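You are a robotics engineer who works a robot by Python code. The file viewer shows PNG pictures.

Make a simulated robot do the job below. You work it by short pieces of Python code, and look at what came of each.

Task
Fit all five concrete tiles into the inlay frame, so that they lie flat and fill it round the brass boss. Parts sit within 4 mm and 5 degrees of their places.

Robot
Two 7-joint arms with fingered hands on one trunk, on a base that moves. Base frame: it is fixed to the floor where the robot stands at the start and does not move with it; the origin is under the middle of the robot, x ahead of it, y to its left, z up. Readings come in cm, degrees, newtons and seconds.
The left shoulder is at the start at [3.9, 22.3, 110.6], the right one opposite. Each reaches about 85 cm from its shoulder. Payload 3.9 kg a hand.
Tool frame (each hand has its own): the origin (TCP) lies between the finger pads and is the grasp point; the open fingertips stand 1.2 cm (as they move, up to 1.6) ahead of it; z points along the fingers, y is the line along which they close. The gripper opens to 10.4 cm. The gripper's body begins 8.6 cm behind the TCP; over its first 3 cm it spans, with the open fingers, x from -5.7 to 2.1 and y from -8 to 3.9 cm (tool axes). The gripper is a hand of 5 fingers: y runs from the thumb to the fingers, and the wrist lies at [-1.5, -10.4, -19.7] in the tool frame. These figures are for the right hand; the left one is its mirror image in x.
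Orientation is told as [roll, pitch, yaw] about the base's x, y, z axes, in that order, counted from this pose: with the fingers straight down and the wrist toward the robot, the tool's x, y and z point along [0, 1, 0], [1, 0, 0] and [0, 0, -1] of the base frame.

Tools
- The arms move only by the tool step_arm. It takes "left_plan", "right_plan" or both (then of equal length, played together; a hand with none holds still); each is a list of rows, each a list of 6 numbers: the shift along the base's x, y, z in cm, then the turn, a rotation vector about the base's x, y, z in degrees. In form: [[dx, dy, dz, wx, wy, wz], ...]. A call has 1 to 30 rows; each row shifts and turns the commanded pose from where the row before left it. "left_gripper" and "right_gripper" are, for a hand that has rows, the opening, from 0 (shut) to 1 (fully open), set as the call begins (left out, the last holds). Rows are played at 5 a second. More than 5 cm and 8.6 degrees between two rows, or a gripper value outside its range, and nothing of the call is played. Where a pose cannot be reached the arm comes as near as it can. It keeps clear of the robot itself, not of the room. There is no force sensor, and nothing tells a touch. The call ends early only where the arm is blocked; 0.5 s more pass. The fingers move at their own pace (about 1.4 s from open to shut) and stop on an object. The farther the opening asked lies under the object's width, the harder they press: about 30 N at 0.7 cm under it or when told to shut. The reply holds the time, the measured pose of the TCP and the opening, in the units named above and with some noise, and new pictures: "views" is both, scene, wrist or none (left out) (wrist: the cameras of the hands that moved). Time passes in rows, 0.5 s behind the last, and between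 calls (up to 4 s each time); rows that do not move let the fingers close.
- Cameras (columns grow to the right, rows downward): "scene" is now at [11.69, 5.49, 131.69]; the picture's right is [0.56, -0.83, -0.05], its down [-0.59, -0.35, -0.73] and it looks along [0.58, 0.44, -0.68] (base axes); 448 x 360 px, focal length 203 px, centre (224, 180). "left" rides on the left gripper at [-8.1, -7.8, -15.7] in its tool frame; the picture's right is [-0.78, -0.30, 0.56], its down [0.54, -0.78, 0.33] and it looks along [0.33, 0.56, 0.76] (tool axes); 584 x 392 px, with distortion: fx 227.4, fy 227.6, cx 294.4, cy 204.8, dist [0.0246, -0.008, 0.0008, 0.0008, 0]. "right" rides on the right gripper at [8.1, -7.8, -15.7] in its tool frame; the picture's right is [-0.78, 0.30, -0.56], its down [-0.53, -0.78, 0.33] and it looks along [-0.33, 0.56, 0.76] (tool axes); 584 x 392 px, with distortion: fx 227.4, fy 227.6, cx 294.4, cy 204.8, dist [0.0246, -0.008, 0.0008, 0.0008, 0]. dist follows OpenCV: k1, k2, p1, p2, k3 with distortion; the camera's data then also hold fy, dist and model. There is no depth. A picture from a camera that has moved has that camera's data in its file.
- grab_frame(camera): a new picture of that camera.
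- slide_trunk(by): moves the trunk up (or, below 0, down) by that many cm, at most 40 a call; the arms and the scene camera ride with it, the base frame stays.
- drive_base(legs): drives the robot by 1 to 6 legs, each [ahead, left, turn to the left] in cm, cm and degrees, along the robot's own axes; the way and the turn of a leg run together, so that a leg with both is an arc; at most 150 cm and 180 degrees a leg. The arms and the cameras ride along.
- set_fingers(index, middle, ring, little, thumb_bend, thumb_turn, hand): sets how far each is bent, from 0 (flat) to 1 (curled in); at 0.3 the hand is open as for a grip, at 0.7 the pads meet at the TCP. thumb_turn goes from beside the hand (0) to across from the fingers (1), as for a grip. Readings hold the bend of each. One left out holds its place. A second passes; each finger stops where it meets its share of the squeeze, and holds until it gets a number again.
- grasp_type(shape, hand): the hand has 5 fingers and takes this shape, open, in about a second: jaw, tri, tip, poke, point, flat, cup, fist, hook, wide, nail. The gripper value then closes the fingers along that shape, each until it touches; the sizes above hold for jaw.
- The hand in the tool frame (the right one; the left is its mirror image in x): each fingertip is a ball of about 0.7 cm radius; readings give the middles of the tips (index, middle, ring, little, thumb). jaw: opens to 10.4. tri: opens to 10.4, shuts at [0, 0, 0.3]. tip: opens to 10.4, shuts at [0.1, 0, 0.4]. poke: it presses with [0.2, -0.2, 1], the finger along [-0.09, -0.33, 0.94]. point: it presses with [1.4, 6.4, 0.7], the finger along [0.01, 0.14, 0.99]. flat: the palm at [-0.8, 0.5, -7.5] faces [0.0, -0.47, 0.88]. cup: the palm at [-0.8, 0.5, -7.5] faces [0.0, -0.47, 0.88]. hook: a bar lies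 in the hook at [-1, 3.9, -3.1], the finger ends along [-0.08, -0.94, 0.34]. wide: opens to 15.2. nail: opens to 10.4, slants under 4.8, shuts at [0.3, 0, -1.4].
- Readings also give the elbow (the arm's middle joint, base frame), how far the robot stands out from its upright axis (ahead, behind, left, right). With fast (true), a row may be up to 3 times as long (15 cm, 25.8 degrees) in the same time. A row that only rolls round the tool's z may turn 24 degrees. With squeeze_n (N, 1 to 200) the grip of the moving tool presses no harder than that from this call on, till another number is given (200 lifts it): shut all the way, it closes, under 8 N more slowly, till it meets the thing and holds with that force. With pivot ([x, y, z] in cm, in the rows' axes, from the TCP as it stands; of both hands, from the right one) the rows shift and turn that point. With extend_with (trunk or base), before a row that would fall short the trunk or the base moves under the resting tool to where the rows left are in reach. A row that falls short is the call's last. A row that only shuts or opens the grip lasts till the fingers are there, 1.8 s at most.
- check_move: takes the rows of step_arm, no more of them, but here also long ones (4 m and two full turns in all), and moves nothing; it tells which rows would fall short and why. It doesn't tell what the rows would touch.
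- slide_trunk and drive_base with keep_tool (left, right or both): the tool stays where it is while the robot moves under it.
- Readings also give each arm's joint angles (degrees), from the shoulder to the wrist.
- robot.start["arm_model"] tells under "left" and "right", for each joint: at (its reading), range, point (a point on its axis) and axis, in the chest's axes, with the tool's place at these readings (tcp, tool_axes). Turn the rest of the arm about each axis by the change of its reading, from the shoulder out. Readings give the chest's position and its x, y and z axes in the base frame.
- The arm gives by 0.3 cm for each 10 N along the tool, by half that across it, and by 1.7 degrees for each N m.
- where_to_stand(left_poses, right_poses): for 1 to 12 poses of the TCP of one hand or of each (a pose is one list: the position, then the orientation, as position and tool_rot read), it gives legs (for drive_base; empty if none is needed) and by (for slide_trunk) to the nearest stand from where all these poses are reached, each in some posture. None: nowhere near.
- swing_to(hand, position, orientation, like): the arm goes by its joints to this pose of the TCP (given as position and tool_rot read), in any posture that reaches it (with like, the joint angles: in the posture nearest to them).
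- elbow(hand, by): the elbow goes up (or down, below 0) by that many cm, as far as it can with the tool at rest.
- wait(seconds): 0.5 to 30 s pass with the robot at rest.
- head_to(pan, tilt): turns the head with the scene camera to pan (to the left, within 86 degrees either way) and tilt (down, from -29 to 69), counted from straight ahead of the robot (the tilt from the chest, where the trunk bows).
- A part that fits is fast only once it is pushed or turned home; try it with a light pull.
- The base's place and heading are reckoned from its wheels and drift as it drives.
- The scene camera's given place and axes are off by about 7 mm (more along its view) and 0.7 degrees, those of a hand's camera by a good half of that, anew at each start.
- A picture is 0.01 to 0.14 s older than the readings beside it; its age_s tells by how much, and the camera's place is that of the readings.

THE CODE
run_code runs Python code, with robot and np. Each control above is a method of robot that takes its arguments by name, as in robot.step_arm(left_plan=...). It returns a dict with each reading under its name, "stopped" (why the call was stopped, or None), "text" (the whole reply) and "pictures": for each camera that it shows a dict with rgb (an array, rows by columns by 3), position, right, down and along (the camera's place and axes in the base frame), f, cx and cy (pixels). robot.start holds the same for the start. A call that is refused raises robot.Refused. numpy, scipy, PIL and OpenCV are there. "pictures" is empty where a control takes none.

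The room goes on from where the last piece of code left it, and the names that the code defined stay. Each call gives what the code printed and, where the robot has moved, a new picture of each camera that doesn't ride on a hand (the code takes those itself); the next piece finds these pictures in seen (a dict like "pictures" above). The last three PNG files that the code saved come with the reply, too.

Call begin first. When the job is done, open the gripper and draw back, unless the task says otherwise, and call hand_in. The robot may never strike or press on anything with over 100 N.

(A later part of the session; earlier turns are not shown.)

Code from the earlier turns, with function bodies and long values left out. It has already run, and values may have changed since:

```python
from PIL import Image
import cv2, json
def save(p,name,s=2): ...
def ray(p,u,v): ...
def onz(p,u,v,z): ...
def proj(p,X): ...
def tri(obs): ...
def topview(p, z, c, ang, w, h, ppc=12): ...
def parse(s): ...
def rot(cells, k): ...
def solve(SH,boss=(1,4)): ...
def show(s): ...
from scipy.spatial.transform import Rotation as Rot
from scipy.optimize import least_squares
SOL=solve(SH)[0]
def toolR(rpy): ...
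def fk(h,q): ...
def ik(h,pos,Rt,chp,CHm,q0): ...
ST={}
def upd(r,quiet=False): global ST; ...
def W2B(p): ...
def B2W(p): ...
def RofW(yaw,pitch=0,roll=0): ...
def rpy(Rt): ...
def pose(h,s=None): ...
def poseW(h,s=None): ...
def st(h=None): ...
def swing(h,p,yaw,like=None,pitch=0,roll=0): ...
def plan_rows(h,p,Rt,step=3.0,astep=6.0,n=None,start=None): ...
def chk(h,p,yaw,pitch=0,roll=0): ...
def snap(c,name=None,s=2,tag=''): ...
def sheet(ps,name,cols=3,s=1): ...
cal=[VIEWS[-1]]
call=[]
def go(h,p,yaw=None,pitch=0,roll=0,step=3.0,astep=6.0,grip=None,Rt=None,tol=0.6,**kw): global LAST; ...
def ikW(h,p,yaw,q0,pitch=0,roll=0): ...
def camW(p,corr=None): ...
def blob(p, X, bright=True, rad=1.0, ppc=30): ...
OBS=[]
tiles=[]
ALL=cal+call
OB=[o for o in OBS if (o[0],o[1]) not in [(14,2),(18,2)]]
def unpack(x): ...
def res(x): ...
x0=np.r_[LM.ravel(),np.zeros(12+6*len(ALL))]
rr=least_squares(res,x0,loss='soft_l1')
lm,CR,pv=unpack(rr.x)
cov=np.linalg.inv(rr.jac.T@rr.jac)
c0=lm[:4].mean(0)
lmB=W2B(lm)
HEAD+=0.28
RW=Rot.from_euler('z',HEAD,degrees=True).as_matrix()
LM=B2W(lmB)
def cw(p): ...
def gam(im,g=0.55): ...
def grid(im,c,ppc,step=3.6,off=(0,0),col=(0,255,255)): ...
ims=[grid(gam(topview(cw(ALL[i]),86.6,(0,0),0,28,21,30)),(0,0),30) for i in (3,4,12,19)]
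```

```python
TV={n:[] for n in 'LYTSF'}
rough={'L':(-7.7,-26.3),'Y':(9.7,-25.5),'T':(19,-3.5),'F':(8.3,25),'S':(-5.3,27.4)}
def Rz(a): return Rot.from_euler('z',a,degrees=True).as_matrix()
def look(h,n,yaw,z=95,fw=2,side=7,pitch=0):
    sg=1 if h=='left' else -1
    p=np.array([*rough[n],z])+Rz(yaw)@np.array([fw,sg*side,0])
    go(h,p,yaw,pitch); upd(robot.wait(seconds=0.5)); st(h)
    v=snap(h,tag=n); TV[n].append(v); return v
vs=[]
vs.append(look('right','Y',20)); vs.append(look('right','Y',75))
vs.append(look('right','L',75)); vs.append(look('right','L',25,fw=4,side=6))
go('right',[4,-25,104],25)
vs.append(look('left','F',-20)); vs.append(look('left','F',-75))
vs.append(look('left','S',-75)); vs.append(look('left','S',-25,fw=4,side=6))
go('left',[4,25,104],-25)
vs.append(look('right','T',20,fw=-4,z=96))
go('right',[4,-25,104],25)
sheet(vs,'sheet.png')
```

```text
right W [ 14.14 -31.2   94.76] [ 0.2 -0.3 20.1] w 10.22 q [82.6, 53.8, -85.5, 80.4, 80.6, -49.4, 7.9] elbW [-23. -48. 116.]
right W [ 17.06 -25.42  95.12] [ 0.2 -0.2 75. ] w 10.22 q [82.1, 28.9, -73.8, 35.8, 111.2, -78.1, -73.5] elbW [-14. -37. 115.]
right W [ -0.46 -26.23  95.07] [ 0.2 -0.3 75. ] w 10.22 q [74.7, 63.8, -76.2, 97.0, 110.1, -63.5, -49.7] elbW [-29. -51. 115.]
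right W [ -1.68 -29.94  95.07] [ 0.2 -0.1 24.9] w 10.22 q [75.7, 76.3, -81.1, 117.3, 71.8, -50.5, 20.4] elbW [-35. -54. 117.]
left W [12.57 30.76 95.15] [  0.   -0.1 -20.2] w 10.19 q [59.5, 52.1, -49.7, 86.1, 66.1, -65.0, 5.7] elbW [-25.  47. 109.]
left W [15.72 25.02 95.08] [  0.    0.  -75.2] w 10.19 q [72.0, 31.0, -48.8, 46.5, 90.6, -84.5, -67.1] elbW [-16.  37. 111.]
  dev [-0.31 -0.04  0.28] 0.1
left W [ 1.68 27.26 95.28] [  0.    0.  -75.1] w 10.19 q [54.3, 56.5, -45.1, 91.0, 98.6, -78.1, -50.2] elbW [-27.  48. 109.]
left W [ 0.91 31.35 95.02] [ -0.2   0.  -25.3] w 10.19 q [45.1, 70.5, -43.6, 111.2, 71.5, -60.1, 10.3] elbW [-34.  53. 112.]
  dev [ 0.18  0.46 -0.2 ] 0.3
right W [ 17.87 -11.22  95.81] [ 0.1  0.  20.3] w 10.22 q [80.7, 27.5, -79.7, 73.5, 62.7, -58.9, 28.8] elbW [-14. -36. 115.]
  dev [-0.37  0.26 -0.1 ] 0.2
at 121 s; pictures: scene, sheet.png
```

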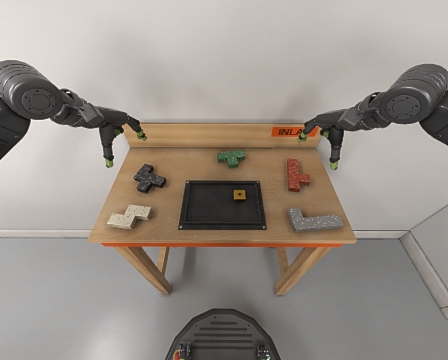

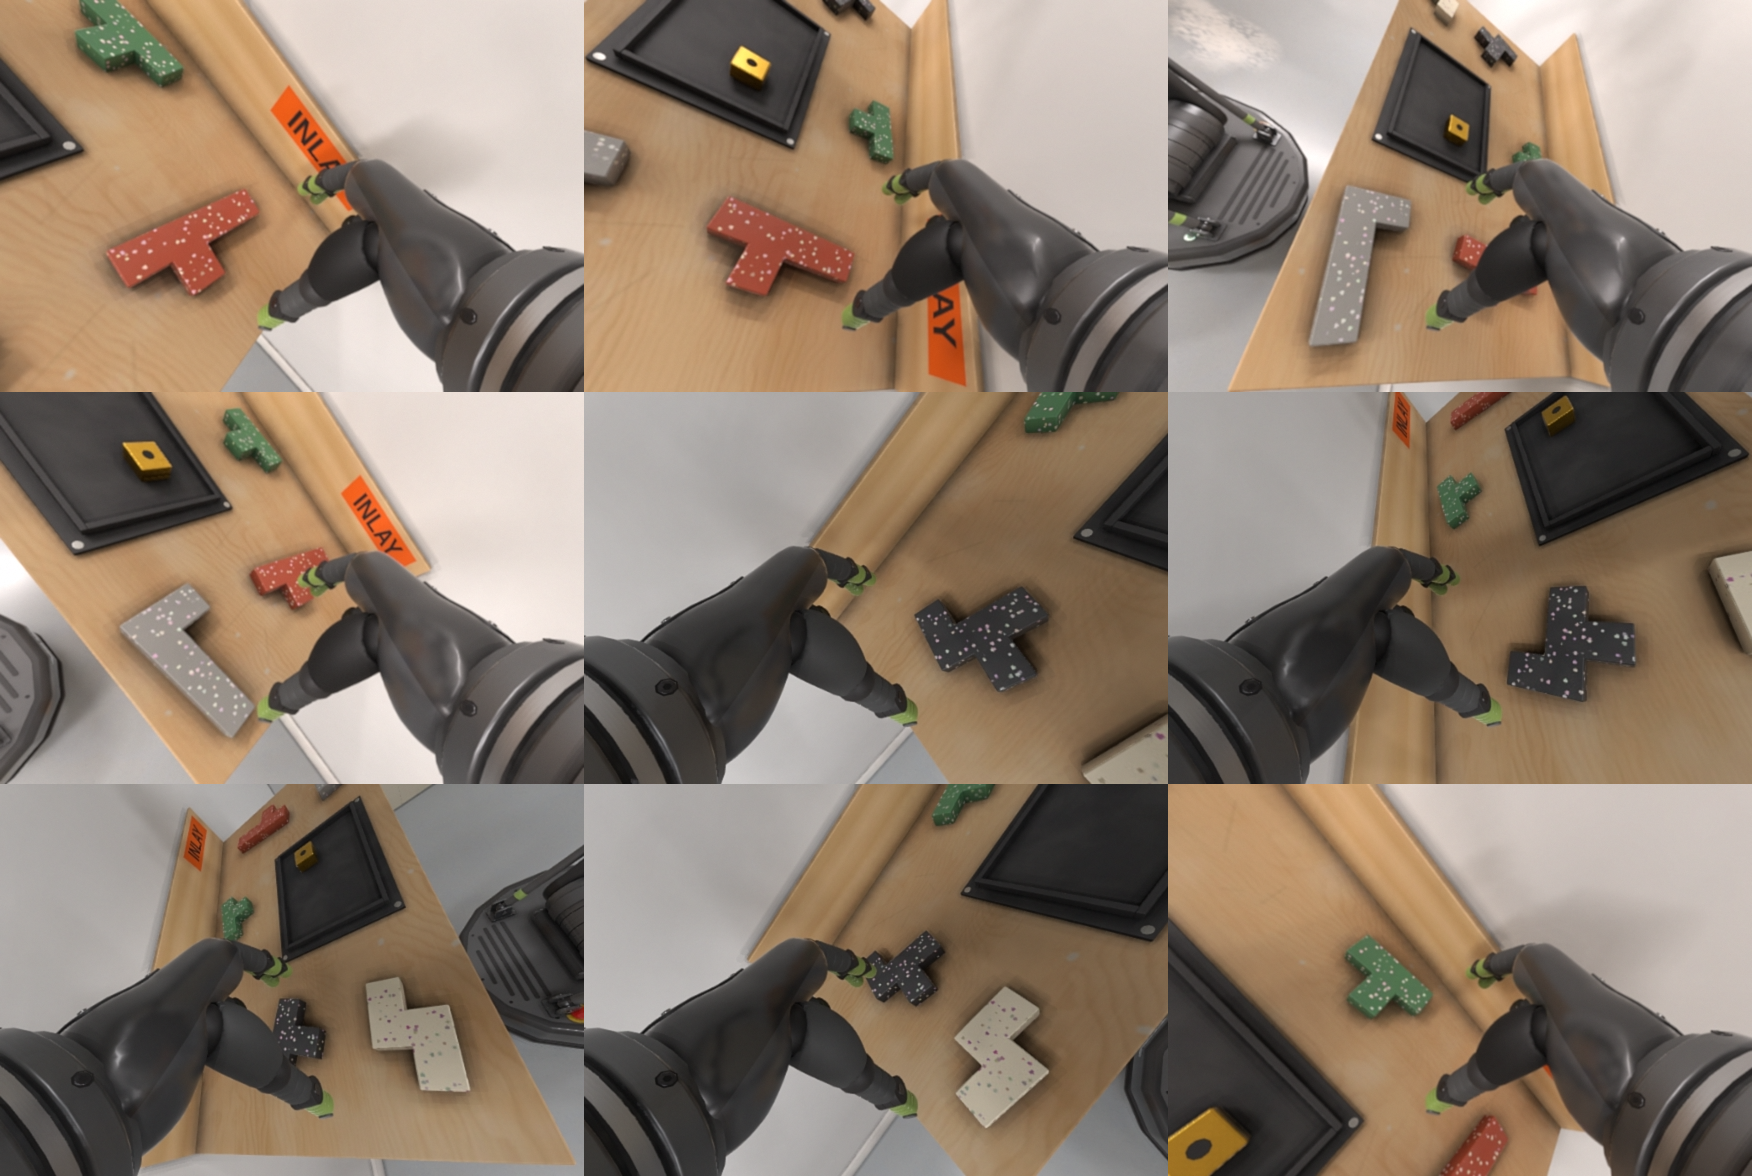

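```python
from scipy.ndimage import map_coordinates, gaussian_filter1d
C=3.6
def cellxy(r,c): return np.array([(1.5-r)*C,(2.5-c)*C])
TILE={}
for n,(k,pl) in SOL.items():
    cen=np.mean([cellxy(*rc) for rc in pl],0); ed=[]
    for r,c in pl:
        for dr,dc in [(1,0),(-1,0),(0,1),(0,-1)]:
            if (r+dr,c+dc) not in pl:
                nn=np.array([-dr,-dc],float); ed.append((cellxy(r,c)-cen+nn*C/2,nn))
    TILE[n]=dict(cells=pl,cen=cen,edges=ed)
def samp(p,X):
    q=proj(p,X.reshape(-1,3)); im=p['rgb'].astype(np.float32)
    out=np.stack([map_coordinates(im[...,k],[q[:,1],q[:,0]],order=1,mode='nearest') for k in range(3)],-1)
    H,Wd=im.shape[:2]; ok=(q[:,0]>1)&(q[:,0]<Wd-2)&(q[:,1]>1)&(q[:,1]<H-2)
    if 'mask' in p: ok&=map_coordinates(p['mask'].astype(np.float32),[q[:,1],q[:,0]],order=0,mode='nearest')<0.5
    return out.reshape(*X.shape[:-1],3),ok.reshape(X.shape[:-1])
def measure_edges(p,n,Rm,t,g,w):
    out=[]; ds=np.arange(-w,w+1e-6,0.02)
    for m,nn in TILE[n]['edges']:
        tt=np.array([-nn[1],nn[0]])
        for s0 in (-0.72,0.72):
            ss=s0+np.linspace(-0.65,0.65,14)
            P=m+(ds[:,None,None]-g)*nn+ss[None,:,None]*tt
            X=np.concatenate([P,np.zeros((*P.shape[:2],1))],-1)@Rm.T+t
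            v,ok=samp(p,X)
            if not ok.all(): continue
            prof=np.median(np.sqrt(v)*16,1)
            gr=np.linalg.norm(gaussian_filter1d(prof,2.0,axis=0,order=1,mode='nearest'),axis=1)
            sc=gr*np.exp(-0.5*(ds/(0.8*w))**2); i=np.argmax(sc)
            while 0<i<len(ds)-1 and gr[i+1]>gr[i]: i+=1
            while 0<i<len(ds)-1 and gr[i-1]>gr[i]: i-=1
            if i in (0,len(ds)-1) or gr[i]<0.6: continue
            a=slice(max(0,i-4),i+5); ww=np.clip(gr[a]-0.8*gr[i],0,None); d=(ww*ds[a]).sum()/ww.sum()
            Xm=Rm@np.r_[m+(d-g)*nn+s0*tt,0]+t
            nw=Rm@np.r_[nn,0]; vis=np.dot(p['position']-Xm,nw)>0
            out.append(dict(m=m+s0*tt,nn=nn,tt=tt,uv=proj(p,Xm)[0],gr=gr[i],vis=vis,d=d))
    return out
def edge_res(p,ms,Rm,t,g):
    if not ms: return np.zeros(0)
    m=np.array([e['m']-g*e['nn'] for e in ms]);tt=np.array([e['tt'] for e in ms]);uv=np.array([e['uv'] for e in ms])
    A=proj(p,np.c_[m,np.zeros(len(m))]@Rm.T+t);B=proj(p,np.c_[m+0.3*tt,np.zeros(len(m))]@Rm.T+t)
    d=B-A;d/=np.linalg.norm(d,axis=1)[:,None]
    return (uv-A)[:,0]*d[:,1]-(uv-A)[:,1]*d[:,0]
def outline(n,g=0.1):
    segs=[]
    for m,nn in TILE[n]['edges']:
        tt=np.array([-nn[1],nn[0]]); segs.append(np.array([m-g*nn-tt*(C/2-g),m-g*nn+tt*(C/2-g)]))
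    return segs
def draw(p,items,s=4,crop=None,pad=25,g=0.1,gm=0.75):
    im=cv2.resize(gam(p['rgb'],gm),None,fx=s,fy=s,interpolation=cv2.INTER_CUBIC); allq=[]
    for n,Rm,t,col in items:
        for sg in outline(n,g):
            q=proj(p,np.c_[sg,[0,0]]@Rm.T+t); allq.append(q); q=((q+0.5)*s-0.5)
            cv2.line(im,tuple(np.round(q[0]*16).astype(int)),tuple(np.round(q[1]*16).astype(int)),col,1,cv2.LINE_AA,4)
    if crop:
        c=np.vstack(allq);c=(c.min(0)+c.max(0))/2*s
        im=cv2.getRectSubPix(im,(crop,crop),(float(c[0]),float(c[1])))
    return im
def fit_flat(n,views,x,free=(0,1,2,3,4),ws=(0.9,0.5,0.3,0.25),verbose=True):
    x=np.array(x,float); free=list(free)
    for w in ws:
        M=[measure_edges(p,n,Rz(x[3]),x[:3],x[4],w) for p in views]
        def f(y):
            xx=x.copy();xx[free]=y
            return np.concatenate([edge_res(p,ms,Rz(xx[3]),xx[:3],xx[4]) for p,ms in zip(views,M)])
        r=least_squares(f,x[free],loss='cauchy',f_scale=max(0.4,w*2)); x[free]=r.x
    if verbose: print(n,np.round(x,2),'n',len(r.fun),'med res px',round(float(np.median(abs(r.fun))),2))
    return x
TP={'L':[-7.7,-24.7,87.3,-86,.1],'Y':[10.4,-25.3,87.3,80,.1],'T':[20.2,-3.4,87.3,-82,.1],'F':[9,25.7,87.3,-110,.1],'S':[-5.3,27.4,87.3,-7,.1]}
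TV['T']+= [ALL[1],ALL[2],ALL[10],ALL[11]]
ims=[]
for n in TP:
    vw=[cw(p) for p in TV[n]]
    x=fit_flat(n,vw,TP[n],free=(0,1,3),ws=(1.3,1.0,0.7)); x=fit_flat(n,vw,x,ws=(0.5,0.3,0.25)); TP[n]=x
    ims+=[draw(p,[(n,Rz(x[3]),x[:3],(0,255,255))],s=2.4,crop=420,g=x[4]) for p in vw[:2]]
sheet(ims,'sheet.png',cols=4)
```

```text
L [ -7.17 -26.44  87.3  -84.02   0.1 ] n 48 med res px 0.72
L [ -7.11 -26.39  86.86 -83.95   0.  ] n 48 med res px 0.23
Y [ 11.23 -25.61  87.3   80.34   0.1 ] n 48 med res px 0.48
Y [ 11.28 -25.57  87.05  80.55   0.06] n 48 med res px 0.23
T [ 19.91  -3.18  87.3  -80.52   0.1 ] n 100 med res px 0.52
T [ 20.26  -3.18  86.95 -80.72   0.03] n 100 med res px 0.25
F [   9.46   25.74   87.3  -108.47    0.1 ] n 48 med res px 1.46
F [   9.62   25.65   86.44 -109.17   -0.01] n 48 med res px 0.36
S [-5.61 27.38 87.3  -8.37  0.1 ] n 40 med res px 0.69
S [-5.45 27.28 86.21 -8.55 -0.08] n 40 med res px 0.41
at 121 s; pictures: sheet.png
```

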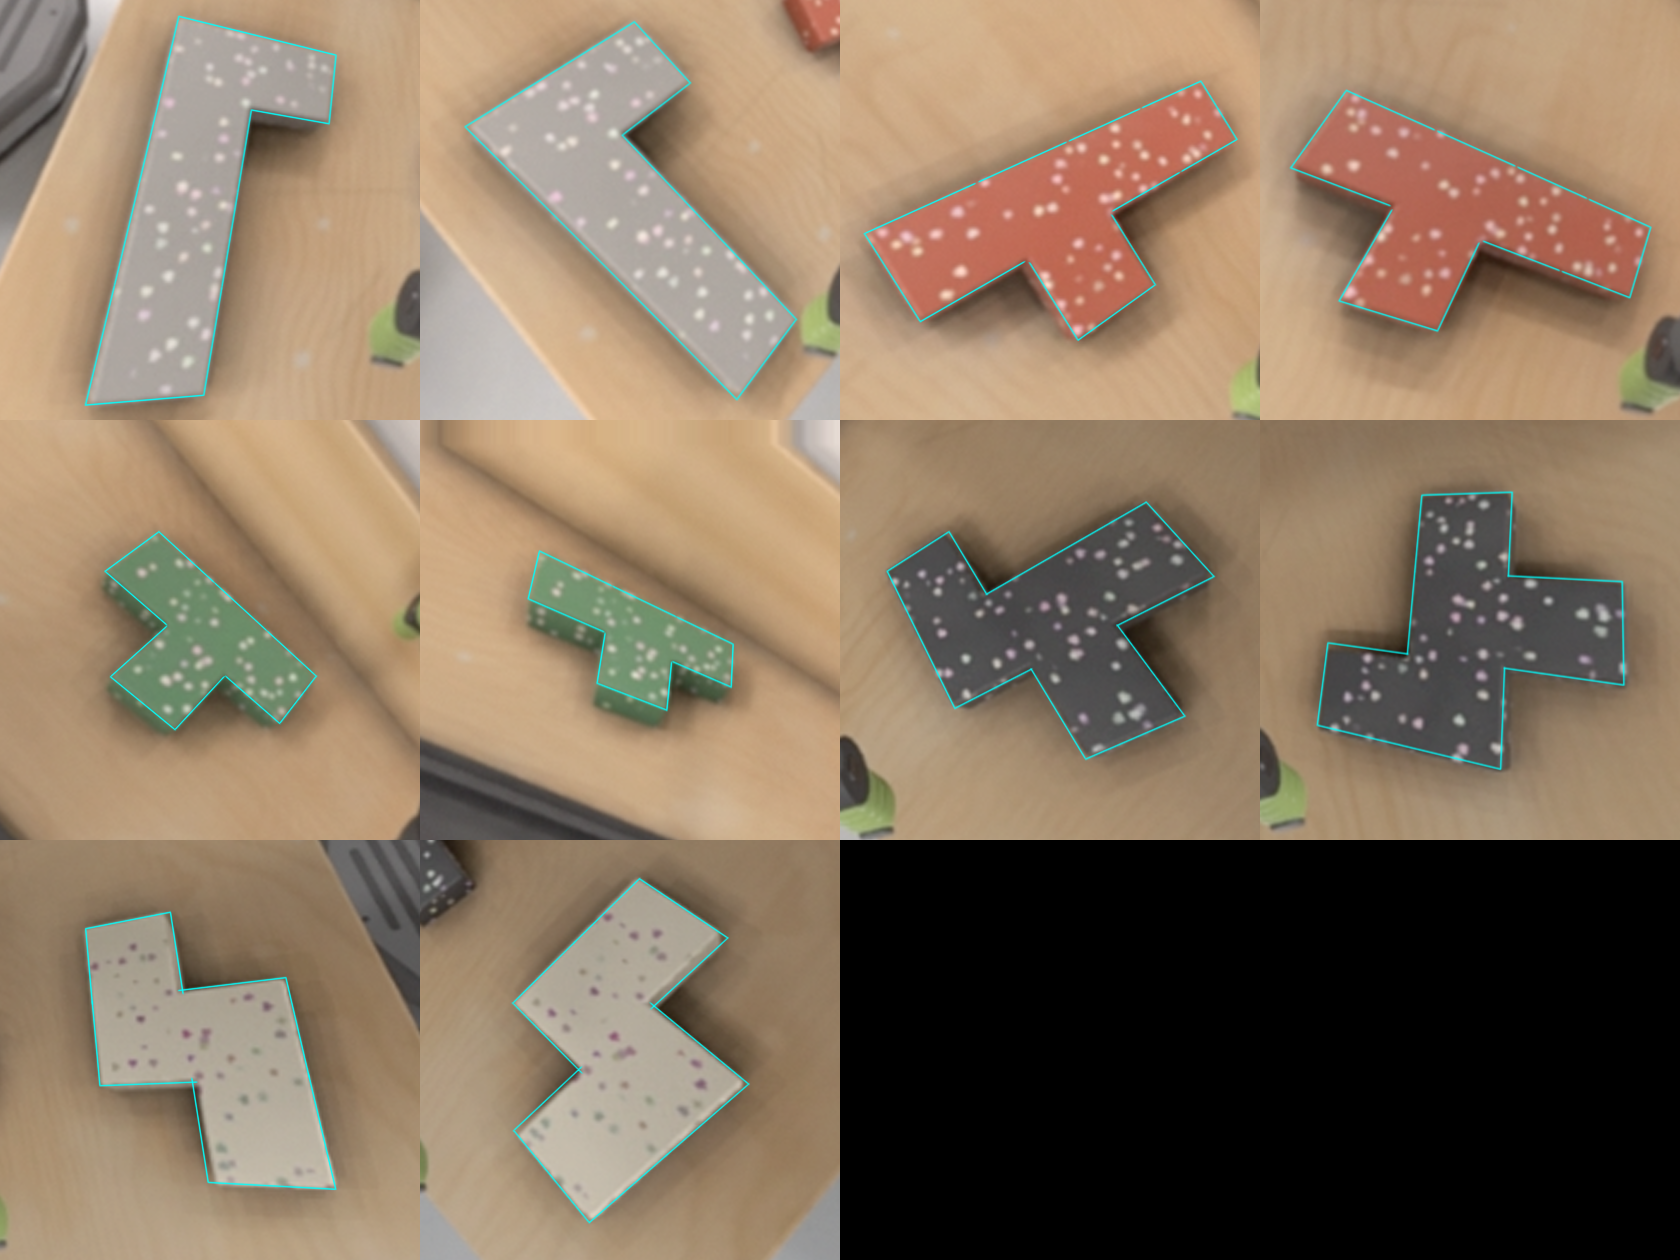

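```python
def top_pts(n,margin=0.35,step=0.06):
    cells=TILE[n]['cells'];cen=TILE[n]['cen']
    xs=np.arange(-9,9,step);G=np.stack(np.meshgrid(xs,xs,indexing='ij'),-1)
    def inside(P):
        r=np.round(1.5-(P[...,0]+cen[0])/C).astype(int);c=np.round(2.5-(P[...,1]+cen[1])/C).astype(int)
        return np.any([(r==a)&(c==b) for a,b in cells],0)
    ok=np.all([inside(G+[a,b]) for a in(-margin,margin) for b in (-margin,margin)],0)
    return G[ok]
def ncc(a,b):
    a=a-a.mean();b=b-b.mean();return (a*b).sum()/np.sqrt((a*a).sum()*(b*b).sum()+1e-9)
def hp(p):
    if 'hp' not in p:
        g=p['rgb'].astype(np.float32).mean(2); p['hp']=cv2.GaussianBlur(g,(0,0),0.6)
    return p['hp']
def sampg(p,X):
    q=proj(p,X); return map_coordinates(hp(p),[q[:,1],q[:,0]],order=1,mode='nearest')
from scipy.optimize import minimize
for n,others in [('T',[ALL[1],ALL[2],ALL[10],ALL[11],ALL[12],ALL[9]]),('Y',[TV['Y'][1],ALL[6],ALL[9],ALL[20],ALL[13]]),('L',[TV['L'][1],ALL[1],ALL[14],ALL[20]]),('F',[TV['F'][1],ALL[3],ALL[4],ALL[6],ALL[8],TV['S'][1]]),('S',[TV['S'][1],ALL[4],ALL[5],ALL[11],ALL[17]])]:
    x=TP[n];P=top_pts(n,0.5,0.1);ref=cw(TV[n][0]);X0=np.c_[P,np.zeros(len(P))]@Rz(x[3]).T+x[:3]
    a=sampg(ref,X0);o=ref['position'];out=[]
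    for p in others:
        p=cw(p);best=[]
        for z in np.arange(86,88.5,0.04):
            X=o+(X0-o)*((z-o[2])/(x[2]-o[2])); best.append((ncc(a,sampg(p,X)),z))
        out.append((round(max(best)[1],2),round(max(best)[0],2),round(np.linalg.norm(p['position']-o))))
    print(n,[tuple(float(v) for v in t) for t in out])
ims=[]
for p,cr in [(TV['Y'][0],(60,0,200,100)),(TV['F'][1],(444,140,584,240)),(TV['Y'][1],(0,100,140,200)),(ALL[0],(40,0,180,100))]:
    ims.append(cv2.resize(gam(p['rgb'][cr[1]:cr[3],cr[0]:cr[2]],0.7),None,fx=6,fy=6,interpolation=cv2.INTER_CUBIC))
sheet(ims,'sheet.png',cols=2)
```

```text
T [(87.08, 0.9300000071525574, 15.0), (87.04, 0.8600000143051147, 17.0), (87.08, 0.9200000166893005, 18.0), (87.04, 0.9100000262260437, 18.0), (87.12, 0.8299999833106995, 22.0), (87.12, 0.8500000238418579, 24.0)]
Y [(87.16, 0.9100000262260437, 6.0), (87.12, 0.8899999856948853, 26.0), (87.04, 0.8600000143051147, 37.0), (87.16, 0.4000000059604645, 36.0), (87.08, 0.7799999713897705, 40.0)]
L [(86.96, 0.9100000262260437, 6.0), (87.12, 0.2800000011920929, 28.0), (87.08, 0.5600000023841858, 41.0), (87.12, 0.6100000143051147, 41.0)]
F [(86.48, 0.7900000214576721, 6.0), (87.24, 0.7099999785423279, 36.0), (87.24, 0.6299999952316284, 38.0), (87.32, 0.8199999928474426, 32.0), (87.28, 0.7099999785423279, 37.0), (87.04, 0.8100000023841858, 12.0)]
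S [(86.28, 0.9200000166893005, 6.0), (87.04, 0.7400000095367432, 46.0), (87.08, 0.7699999809265137, 42.0), (87.08, 0.8199999928474426, 31.0), (87.04, 0.800000011920929, 26.0)]
at 121 s; pictures: sheet.png
```

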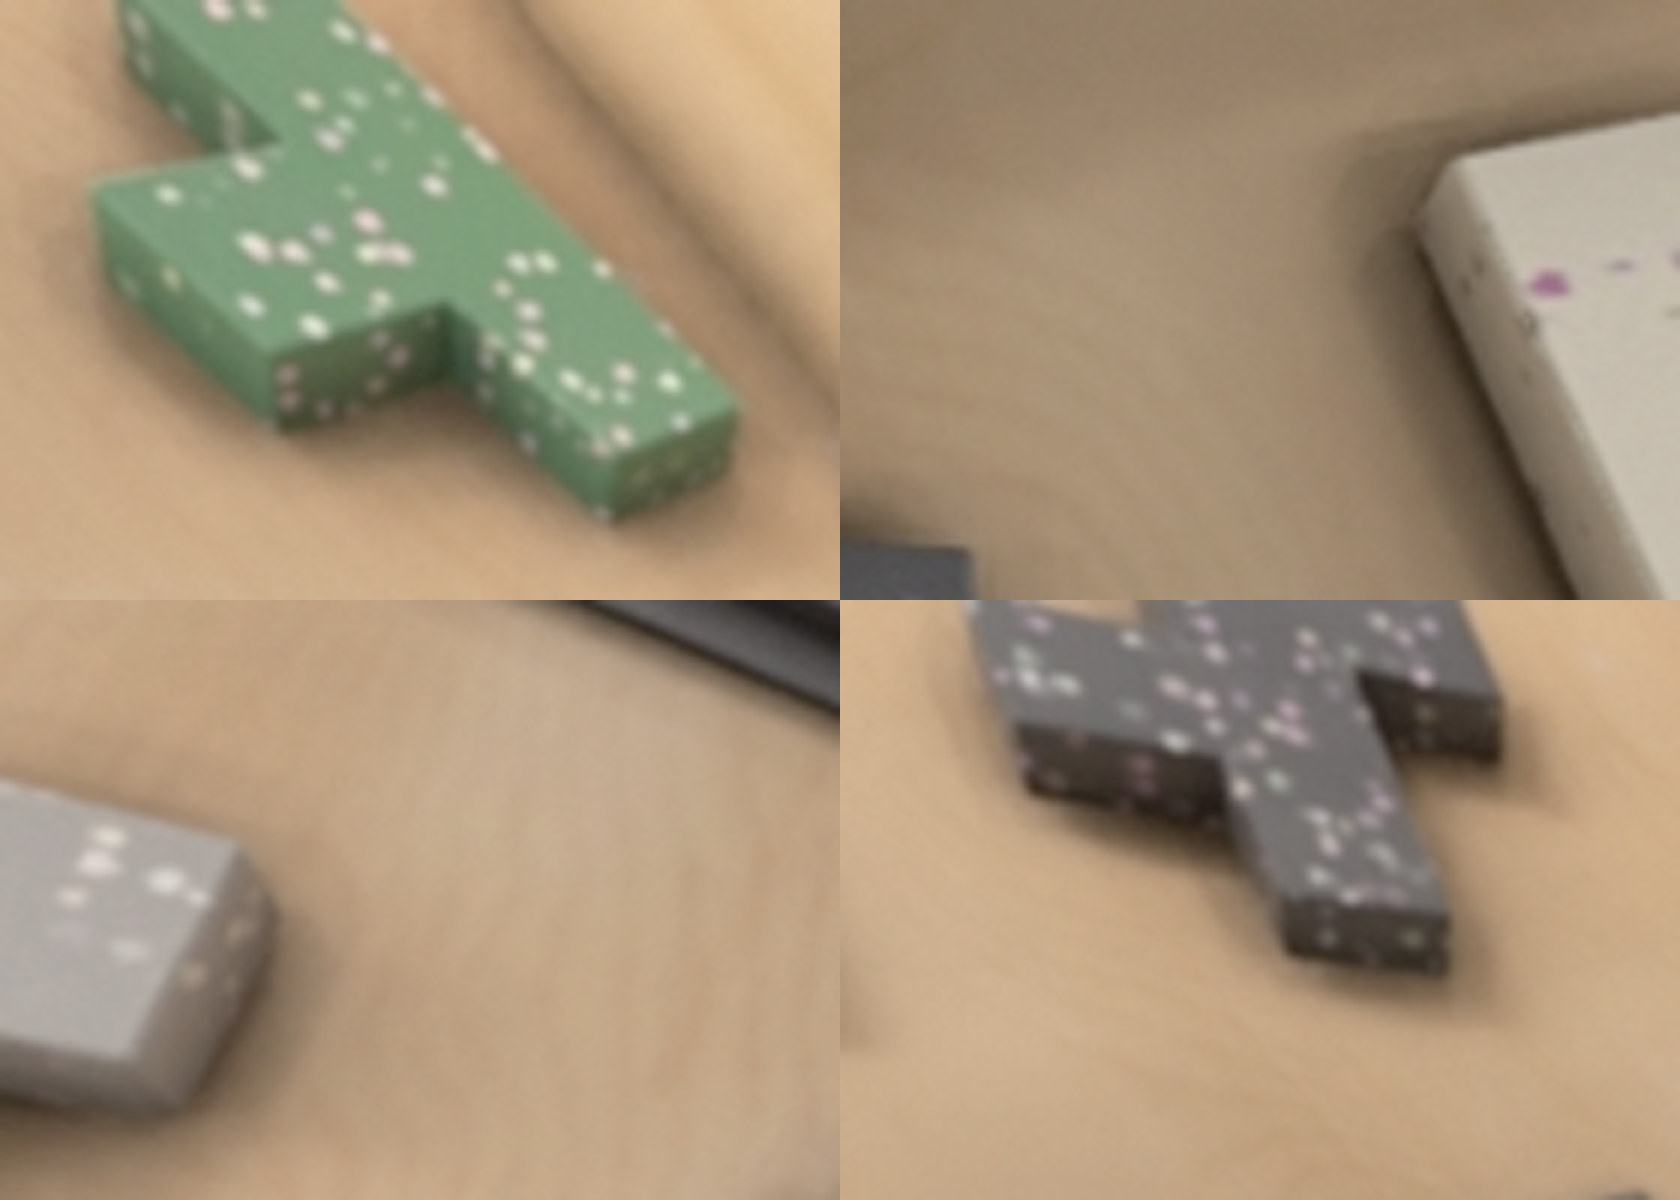

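```python
def sweep(P,z0,ref,others,zs):
    ref=cw(ref);X0=np.c_[P,np.full(len(P),z0)];o=ref['position'];out=[]
    def sg(p,X):
        g=p['rgb'].astype(np.float32); g=g[...,2]; g=cv2.GaussianBlur(g,(0,0),0.8)-cv2.GaussianBlur(g,(0,0),5)
        return lambda X:(lambda q:map_coordinates(g,[q[:,1],q[:,0]],order=1,mode='nearest'))(proj(p,X))
    a=sg(ref,None)(X0)
    for p in others:
        p=cw(p);f=sg(p,None)
        b=max((ncc(a,f(o+(X0-o)*((z-o[2])/(z0-o[2])))),z) for z in zs); out.append((round(float(b[1]),2),round(float(b[0]),2)))
    return out
def box(x0,x1,y0,y1,s=0.08): return np.stack(np.meshgrid(np.arange(x0,x1,s),np.arange(y0,y1,s)),-1).reshape(-1,2)
print('table',sweep(box(-9,-3,14.5,18),85.1,ALL[19],[ALL[i] for i in(3,4,5,6,0,13,14,18,21)],np.arange(84,86.5,0.04)))
print('floor',sweep(box(-5,5,-1,8),85.5,ALL[19],[ALL[i] for i in(3,4,5,6,0,13,14,18,21)],np.arange(84,86.5,0.04)))
import matplotlib; matplotlib.use('Agg')
import matplotlib.pyplot as plt
fig,ax=plt.subplots(4,1,figsize=(12,14))
for k,(axis,sg) in enumerate([(0,1),(0,-1),(1,1),(1,-1)]):
    half=(7.2,10.8)[axis]; ds=np.arange(-1.2,2.4,0.02); ss=np.linspace(-3,3,60)
    for i in (1,3,4,5,10,12,13,19,20,15):
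        p=cw(ALL[i]); X=np.zeros((len(ds),60,3)); X[...,axis]=sg*(half+ds[:,None]); X[...,1-axis]=ss; X[...,2]=86.55
        v,ok=samp(p,X)
        if ok.all():
            pr=v.mean((1,2)); ax[k].plot(ds,pr/pr[(ds>0.2)&(ds<0.4)].mean(),label='%d cam %.0f'%(i,sg*p['position'][axis]-half))
    ax[k].set_ylim(0.3,1.3);ax[k].legend(fontsize=8);ax[k].grid();ax[k].set_xticks(np.arange(-1.2,2.4,0.2));ax[k].set_title(str((axis,sg)))
plt.tight_layout();plt.savefig('a.png',dpi=90);plt.close()
for n in TP:
    for p in TV[n][:2]:
        x=TP[n].copy();x[2]=87.1;x[4]=0.05;p=cw(p)
        x=fit_flat(n,[p],x,free=(0,1,3,4),ws=(0.4,0.25,0.2))
        ms=measure_edges(p,n,Rz(x[3]),x[:3],0,0.25)
        print('    hidden',np.round([e['d'] for e in ms if not e['vis']],2),'visible',np.round([e['d'] for e in ms if e['vis']],2))
```

```text
table [(84.96, 0.26), (84.92, 0.26), (84.84, 0.27), (84.88, 0.26), (84.92, 0.3), (84.88, 0.2), (84.52, 0.23), (84.96, 0.09), (84.8, 0.26)]
floor [(85.64, 0.56), (85.56, 0.5), (85.56, 0.54), (85.68, 0.56), (85.6, 0.58), (85.48, 0.58), (85.52, 0.59), (85.56, 0.51), (85.52, 0.58)]
Traceback (most recent call last):
  File "code20", line 15, in <module>
    import matplotlib; matplotlib.use('Agg')
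    ^^^^^^^^^^^^^^^^^
ModuleNotFoundError: No module named 'matplotlib'
at 121 s; pictures: none, as the robot has not moved
```

```python
rowsim=[]
for k,(axis,sg) in enumerate([(0,1),(0,-1),(1,1),(1,-1)]):
    half=(7.2,10.8)[axis]; ds=np.arange(-1.2,2.4,0.02); ss=np.linspace(-3,3,60)
    im=np.full((300,1080,3),255,np.uint8)
    for d in np.arange(-1.2,2.4,0.2):
        u=int(round((d+1.2)*300)); cv2.line(im,(u,0),(u,300),(0,0,0) if abs(d)<0.01 else (210,210,210),1); cv2.putText(im,'%.1f'%d,(u+2,295),0,0.4,(0,0,0),1)
    for j,i in enumerate((1,3,4,5,10,12,13,19,20,15)):
        p=cw(ALL[i]); X=np.zeros((len(ds),60,3)); X[...,axis]=sg*(half+ds[:,None]); X[...,1-axis]=ss; X[...,2]=86.55
        v,ok=samp(p,X)
        if ok.all():
            pr=v.mean((1,2)); pr=pr/pr[(ds>0.2)&(ds<0.4)].mean(); col=tuple(int(c) for c in cv2.cvtColor(np.uint8([[[j*18,255,200]]]),cv2.COLOR_HSV2RGB)[0,0])
            cv2.polylines(im,[np.c_[(ds+1.2)*300,np.clip((1.3-pr)*300,0,299)].astype(np.int32)],False,col,1,cv2.LINE_AA)
            cv2.putText(im,'%d cam %.0f'%(i,sg*p['position'][axis]-half),(980,20+j*16),0,0.45,col,1)
    rowsim.append(im)
sheet(rowsim,'a.png',cols=1)
for n in TP:
    for p in TV[n][:2]:
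        x=TP[n].copy();x[2]=87.1;x[4]=0.05;p=cw(p)
        x=fit_flat(n,[p],x,free=(0,1,3,4),ws=(0.4,0.25,0.2))
        ms=measure_edges(p,n,Rz(x[3]),x[:3],0,0.25)
        print('    hidden',np.round([e['d'] for e in ms if not e['vis']],2),'visible',np.round([e['d'] for e in ms if e['vis']],2))
```

```text
L [ -7.16 -26.43  87.1  -83.82   0.04] n 24 med res px 0.17
    hidden [-0.06 -0.08 -0.02 -0.03 -0.04 -0.04 -0.02  0.01 -0.1  -0.09 -0.1  -0.06 -0.12 -0.11] visible [-0.03 -0.04 -0.03 -0.03 -0.05 -0.04 -0.05 -0.05 -0.06 -0.04]
L [ -7.09 -26.37  87.1  -83.81   0.06] n 24 med res px 0.26
    hidden [-0.1  -0.08 -0.05 -0.05 -0.05 -0.06 -0.07  0.   -0.05 -0.04 -0.09 -0.1  -0.09 -0.07] visible [ 0.06  0.07 -0.06  0.09 -0.09 -0.08  0.07 -0.03 -0.05 -0.07]
Y [ 11.26 -25.59  87.1   80.53   0.06] n 24 med res px 0.19
    hidden [-0.04 -0.07 -0.06 -0.05 -0.07 -0.06 -0.05 -0.07 -0.12 -0.09 -0.09 -0.12 -0.1  -0.05] visible [-0.    0.02 -0.06 -0.06  0.04  0.03 -0.08 -0.01 -0.08 -0.07]
Y [ 11.29 -25.54  87.1   80.18   0.09] n 24 med res px 0.17
    hidden [-0.09 -0.1  -0.11 -0.08 -0.09 -0.08 -0.08 -0.11 -0.11 -0.1  -0.11 -0.11 -0.04  0.03] visible [-0.11 -0.11 -0.08 -0.05 -0.17 -0.12  0.05  0.05 -0.07 -0.1 ]
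T [ 20.19  -3.21  87.1  -81.03   0.03] n 20 med res px 0.17
    hidden [-0.15 -0.   -0.03 -0.   -0.04  0.01 -0.04 -0.03 -0.04 -0.05 -0.15 -0.12 -0.02 -0.12] visible [ 0.   -0.04 -0.02 -0.04 -0.01 -0.03]
T [ 20.11  -3.18  87.1  -80.62   0.04] n 20 med res px 0.15
    hidden [-0.05 -0.08  0.03 -0.01 -0.07  0.08 -0.03 -0.02 -0.15 -0.16 -0.03 -0.13] visible [ 0.07 -0.04 -0.03 -0.01 -0.03 -0.03 -0.03 -0.07]
F [   9.5    25.66   87.1  -109.02    0.12] n 24 med res px 0.29
    hidden [-0.12 -0.14 -0.12 -0.08 -0.11 -0.06 -0.09 -0.11 -0.04 -0.04 -0.12 -0.14 -0.15 -0.15 -0.13 -0.14] visible [-0.08 -0.11 -0.1  -0.01  0.15  0.12 -0.05  0.08]
F [   9.55   25.86   87.1  -109.54    0.11] n 24 med res px 0.29
    hidden [-0.11 -0.14 -0.03 -0.03 -0.11 -0.11  0.03  0.03 -0.13 -0.11 -0.02  0.01 -0.09  0.17 -0.15 -0.19 -0.07 -0.11] visible [-0.08  0.07 -0.1  -0.11 -0.11  0.09]
S [-5.54 27.48 87.1  -7.88  0.06] n 20 med res px 0.08
    hidden [-0.06 -0.08 -0.06 -0.05 -0.09 -0.08 -0.06 -0.06 -0.05 -0.06 -0.06 -0.06 -0.06 -0.06 -0.06 -0.05] visible [-0.05  0.18  0.16  0.15]
S [-5.58 27.25 87.1  -7.61  0.07] n 20 med res px 0.15
    hidden [-0.06 -0.08 -0.05 -0.06 -0.08 -0.07 -0.09 -0.09 -0.03 -0.06 -0.09 -0.1  -0.07 -0.05] visible [ 0.21  0.2  -0.08 -0.06 -0.05 -0.05]
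at 121 s; pictures: a.png
```

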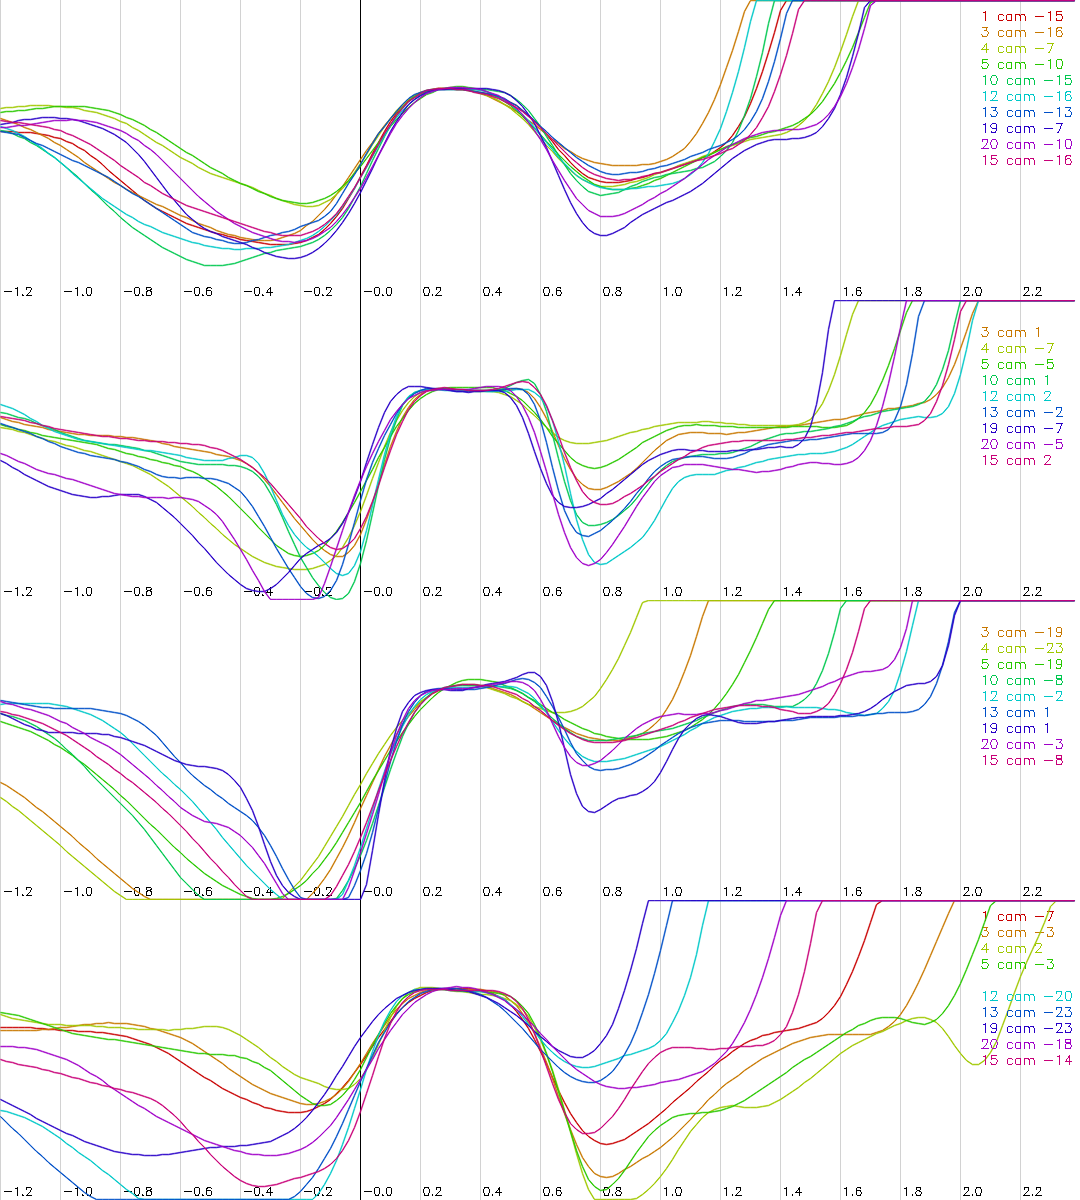

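```python
for n in TP:
    x=TP[n].copy();x[2]=87.08;x[4]=0.08
    TP[n]=fit_flat(n,[cw(p) for p in TV[n]],x,free=(0,1,3),ws=(0.3,0.25,0.2))
ims=[grid(gam(topview(cw(p),85.0,(22,-4),0,24,16,30),0.8),(22,-4),30,step=2) for p in (TV['T'][0],ALL[1],ALL[10],TV['Y'][1])]
sheet(ims,'a.png',cols=2)
def grip(h,w,n=4,**kw):
    global LAST
    LAST=upd(robot.step_arm(**{h+'_plan':[[0]*6]*n,h+'_gripper':float(np.clip(w/10.4,0,1))},**kw)); return LAST
go('right',[2,-7,102],90); go('left',[-4,26,98],-50,pitch=0)
vs=[]
for w in (10.4,8.4,7,4.8,3.4):
    grip('right',w); print(w,ST['right_width'],ST['right_fingertips'])
    if w in (8.4,3.4): vs.append(snap('right')); vs.append(snap('scene'))
grip('right',8.4)
sheet([vs[0],vs[2]],'b.png',cols=2,s=1.5)
sheet([vs[1]['rgb'][20:220,140:400],vs[3]['rgb'][20:220,140:400]],'c.png',cols=2,s=3.3)
```

```text
L [ -7.1  -26.43  87.08 -83.81   0.08] n 48 med res px 0.39
Y [ 11.27 -25.56  87.08  80.47   0.08] n 48 med res px 0.24
T [ 20.11  -3.19  87.08 -80.5    0.08] n 100 med res px 0.3
F [   9.51   25.71   87.08 -108.83    0.08] n 48 med res px 0.62
S [-5.57 27.26 87.08 -7.64  0.08] n 40 med res px 0.25
10.4 10.22 [[0.71, 5.76, 0.3], [-0.9, 5.94, 0.41], [-2.53, -0.76, -5.53], [-3.6, -0.81, -6.21], [-0.05, -6.02, 0.21]]
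8.4 8.34 [[0.87, 4.89, 0.48], [-0.87, 4.96, 0.43], [-2.56, -0.65, -5.5], [-3.68, -0.73, -6.11], [-0.04, -4.95, 0.24]]
7 6.92 [[0.93, 4.22, 0.42], [-0.88, 4.23, 0.41], [-2.56, -0.65, -5.5], [-3.67, -0.77, -6.06], [-0.01, -4.36, 0.23]]
4.8 4.76 [[0.86, 3.15, 0.37], [-0.91, 3.12, 0.4], [-2.56, -0.65, -5.5], [-3.67, -0.77, -6.06], [0.03, -3.16, 0.33]]
3.4 3.36 [[0.85, 2.39, 0.45], [-0.9, 2.44, 0.39], [-2.51, -0.73, -5.57], [-3.62, -0.83, -6.17], [-0.01, -2.56, 0.36]]
at 135 s; pictures: scene, a.png, b.png, c.png
```

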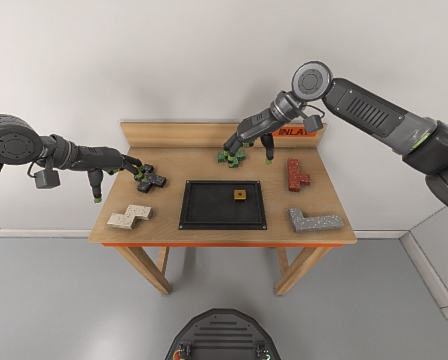

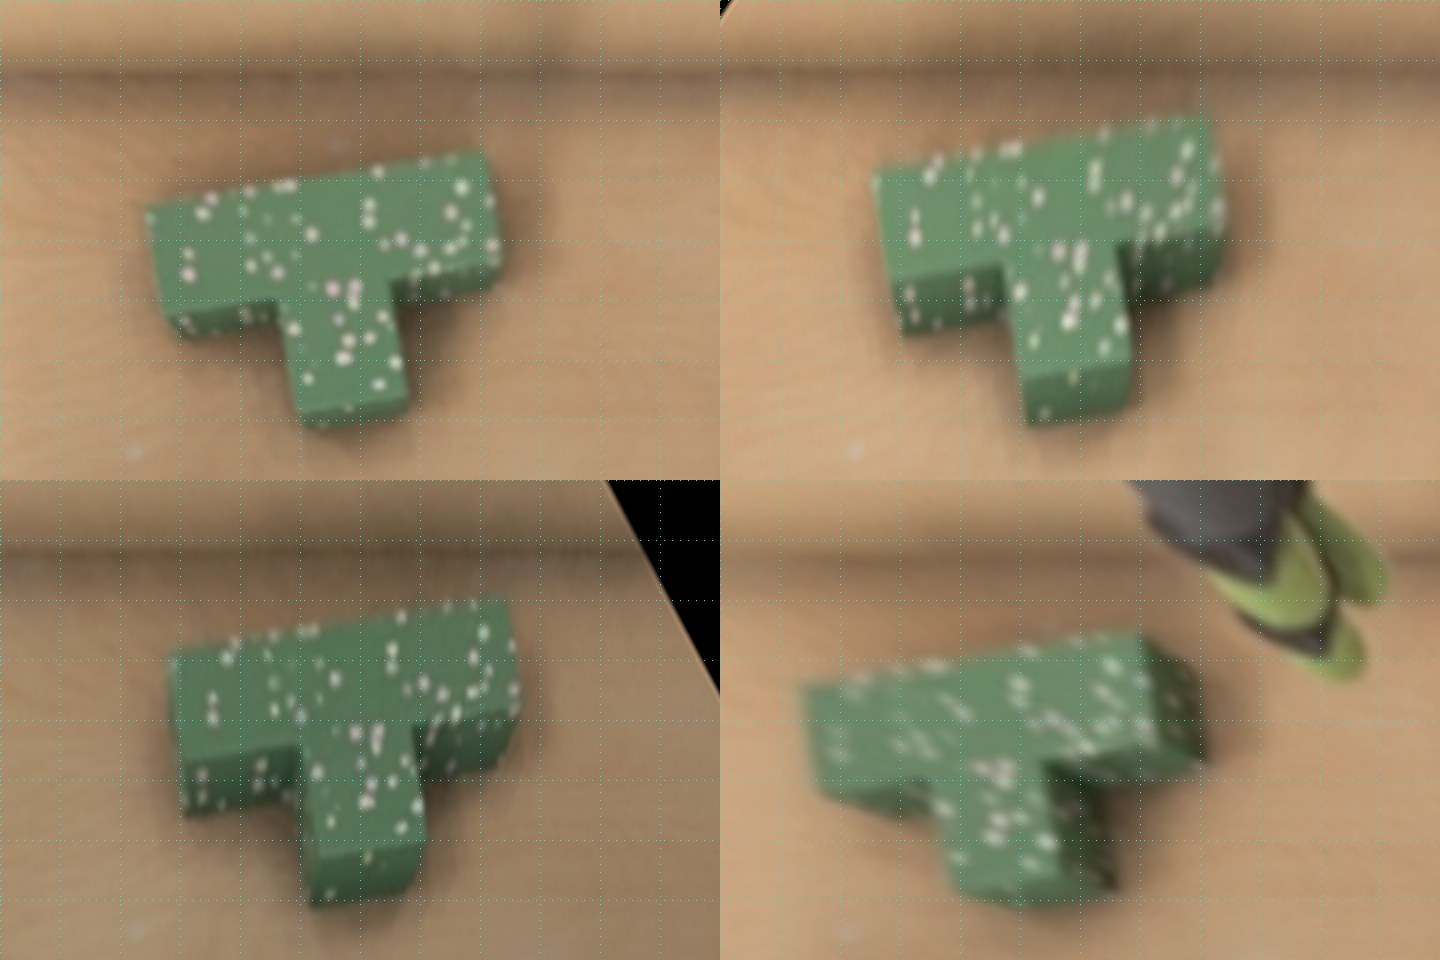

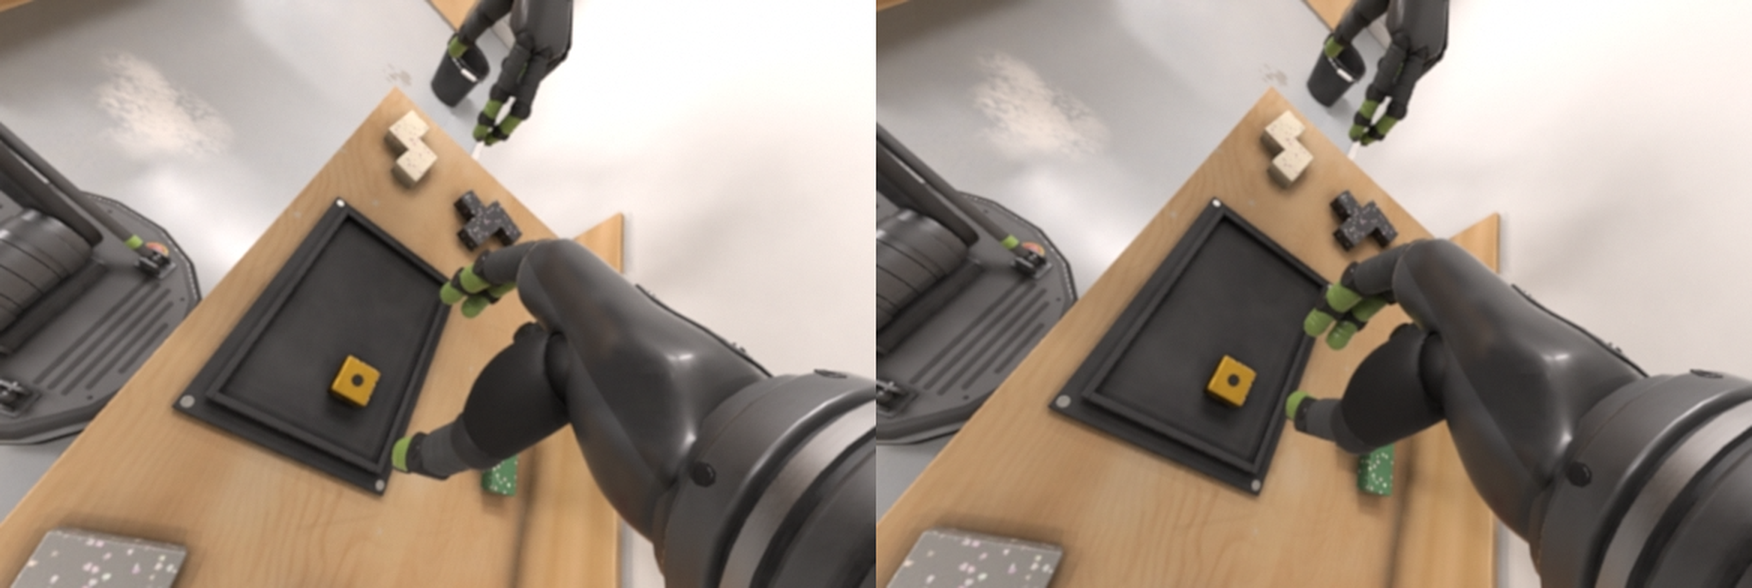

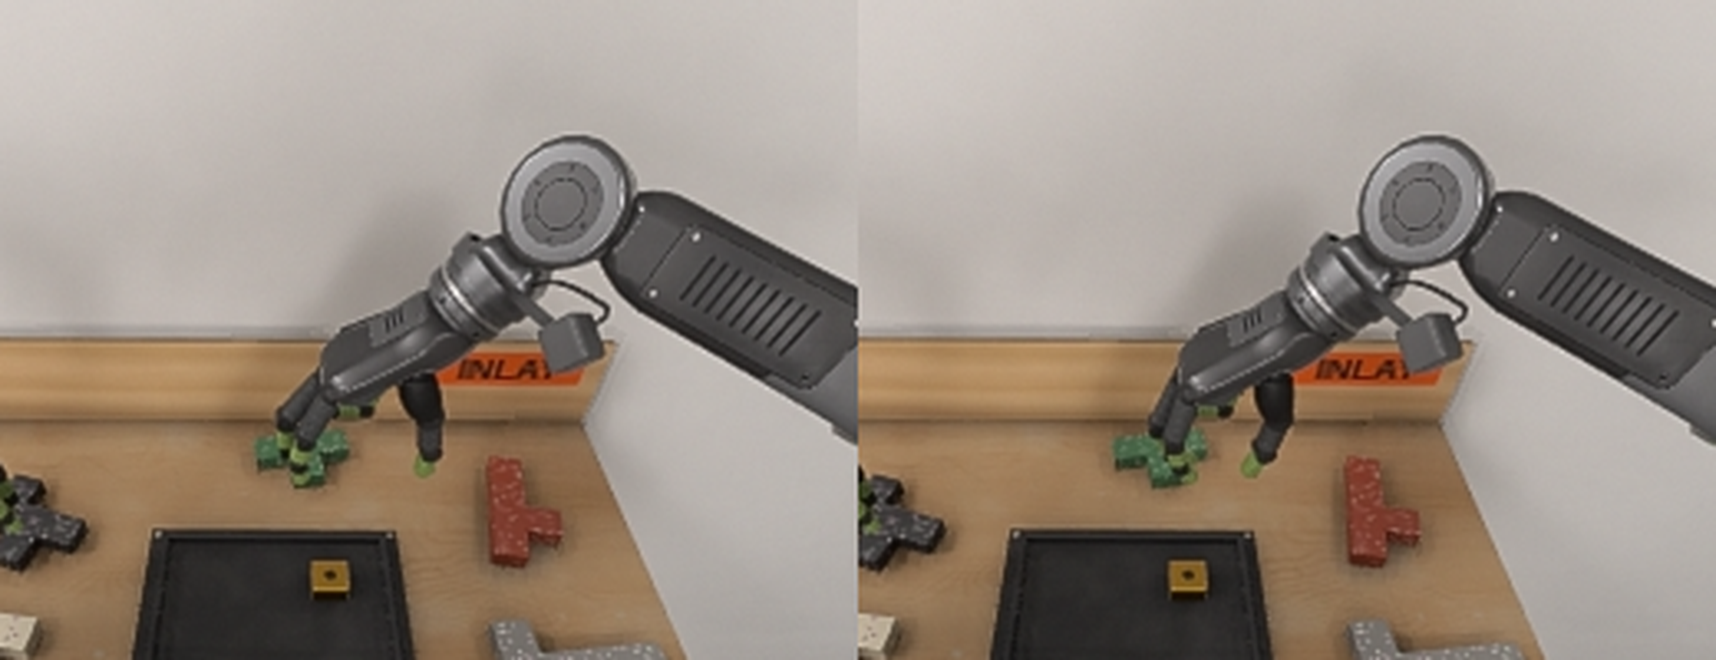

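```python
def grasp_pose(n,gxy,gyaw,z,tp=None):
    x=TP[n] if tp is None else tp
    p=Rz(x[3])@np.r_[np.array(gxy)-TILE[n]['cen'],0]+np.array([x[0],x[1],0]); p[2]=z
    return p,gyaw+x[3]
def readW(h,n=3):
    P=[];O=[]
    for i in range(n):
        upd(robot.wait(seconds=0.5)); p,o=poseW(h);P.append(p);O.append(o)
    return np.array(P),np.array(O)
go('left',[4,27,104],-25)
gp,gy=grasp_pose('T',(1.8,7.2),90,86.9); print(gp,gy)
go('right',[gp[0]-3,gp[1],99],gy)
go('right',[gp[0],gp[1],91],gy,pitch=-1.3,step=1.5)
P,O=readW('right',8); print(P,O); st('right')
p=snap('right'); x=fit_flat('T',[cw(p)],TP['T'],free=(0,1,3),ws=(0.4,0.25))
Image.fromarray(draw(cw(p),[('T',Rz(TP['T'][3]),TP['T'][:3],(0,255,255))],s=2.5)).save('a.png')
```

```text
[19.223 -3.343 86.9  ] 9.496136166511889
[[19.372 -3.446 91.1  ]
 [19.363 -3.444 91.1  ]
 [19.369 -3.456 91.11 ]
 [19.369 -3.456 91.1  ]
 [19.369 -3.456 91.1  ]
 [19.369 -3.456 91.1  ]
 [19.369 -3.456 91.1  ]
 [19.369 -3.456 91.1  ]] [[ 0.1  -1.4   9.52]
 [ 0.1  -1.4   9.52]
 [ 0.1  -1.4   9.52]
 [ 0.1  -1.4   9.52]
 [ 0.1  -1.4   9.52]
 [ 0.1  -1.4   9.52]
 [ 0.1  -1.4   9.52]
 [ 0.1  -1.4   9.52]]
right W [19.37 -3.46 91.1 ] [ 0.1 -1.4  9.5] w 8.45 q [81.2, 14.1, -88.4, 64.5, 52.6, -57.1, 50.5] elbW [-12. -29. 114.]
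T [ 20.12  -3.27  87.08 -80.68   0.08] n 20 med res px 0.16
at 146 s; pictures: scene, a.png
```

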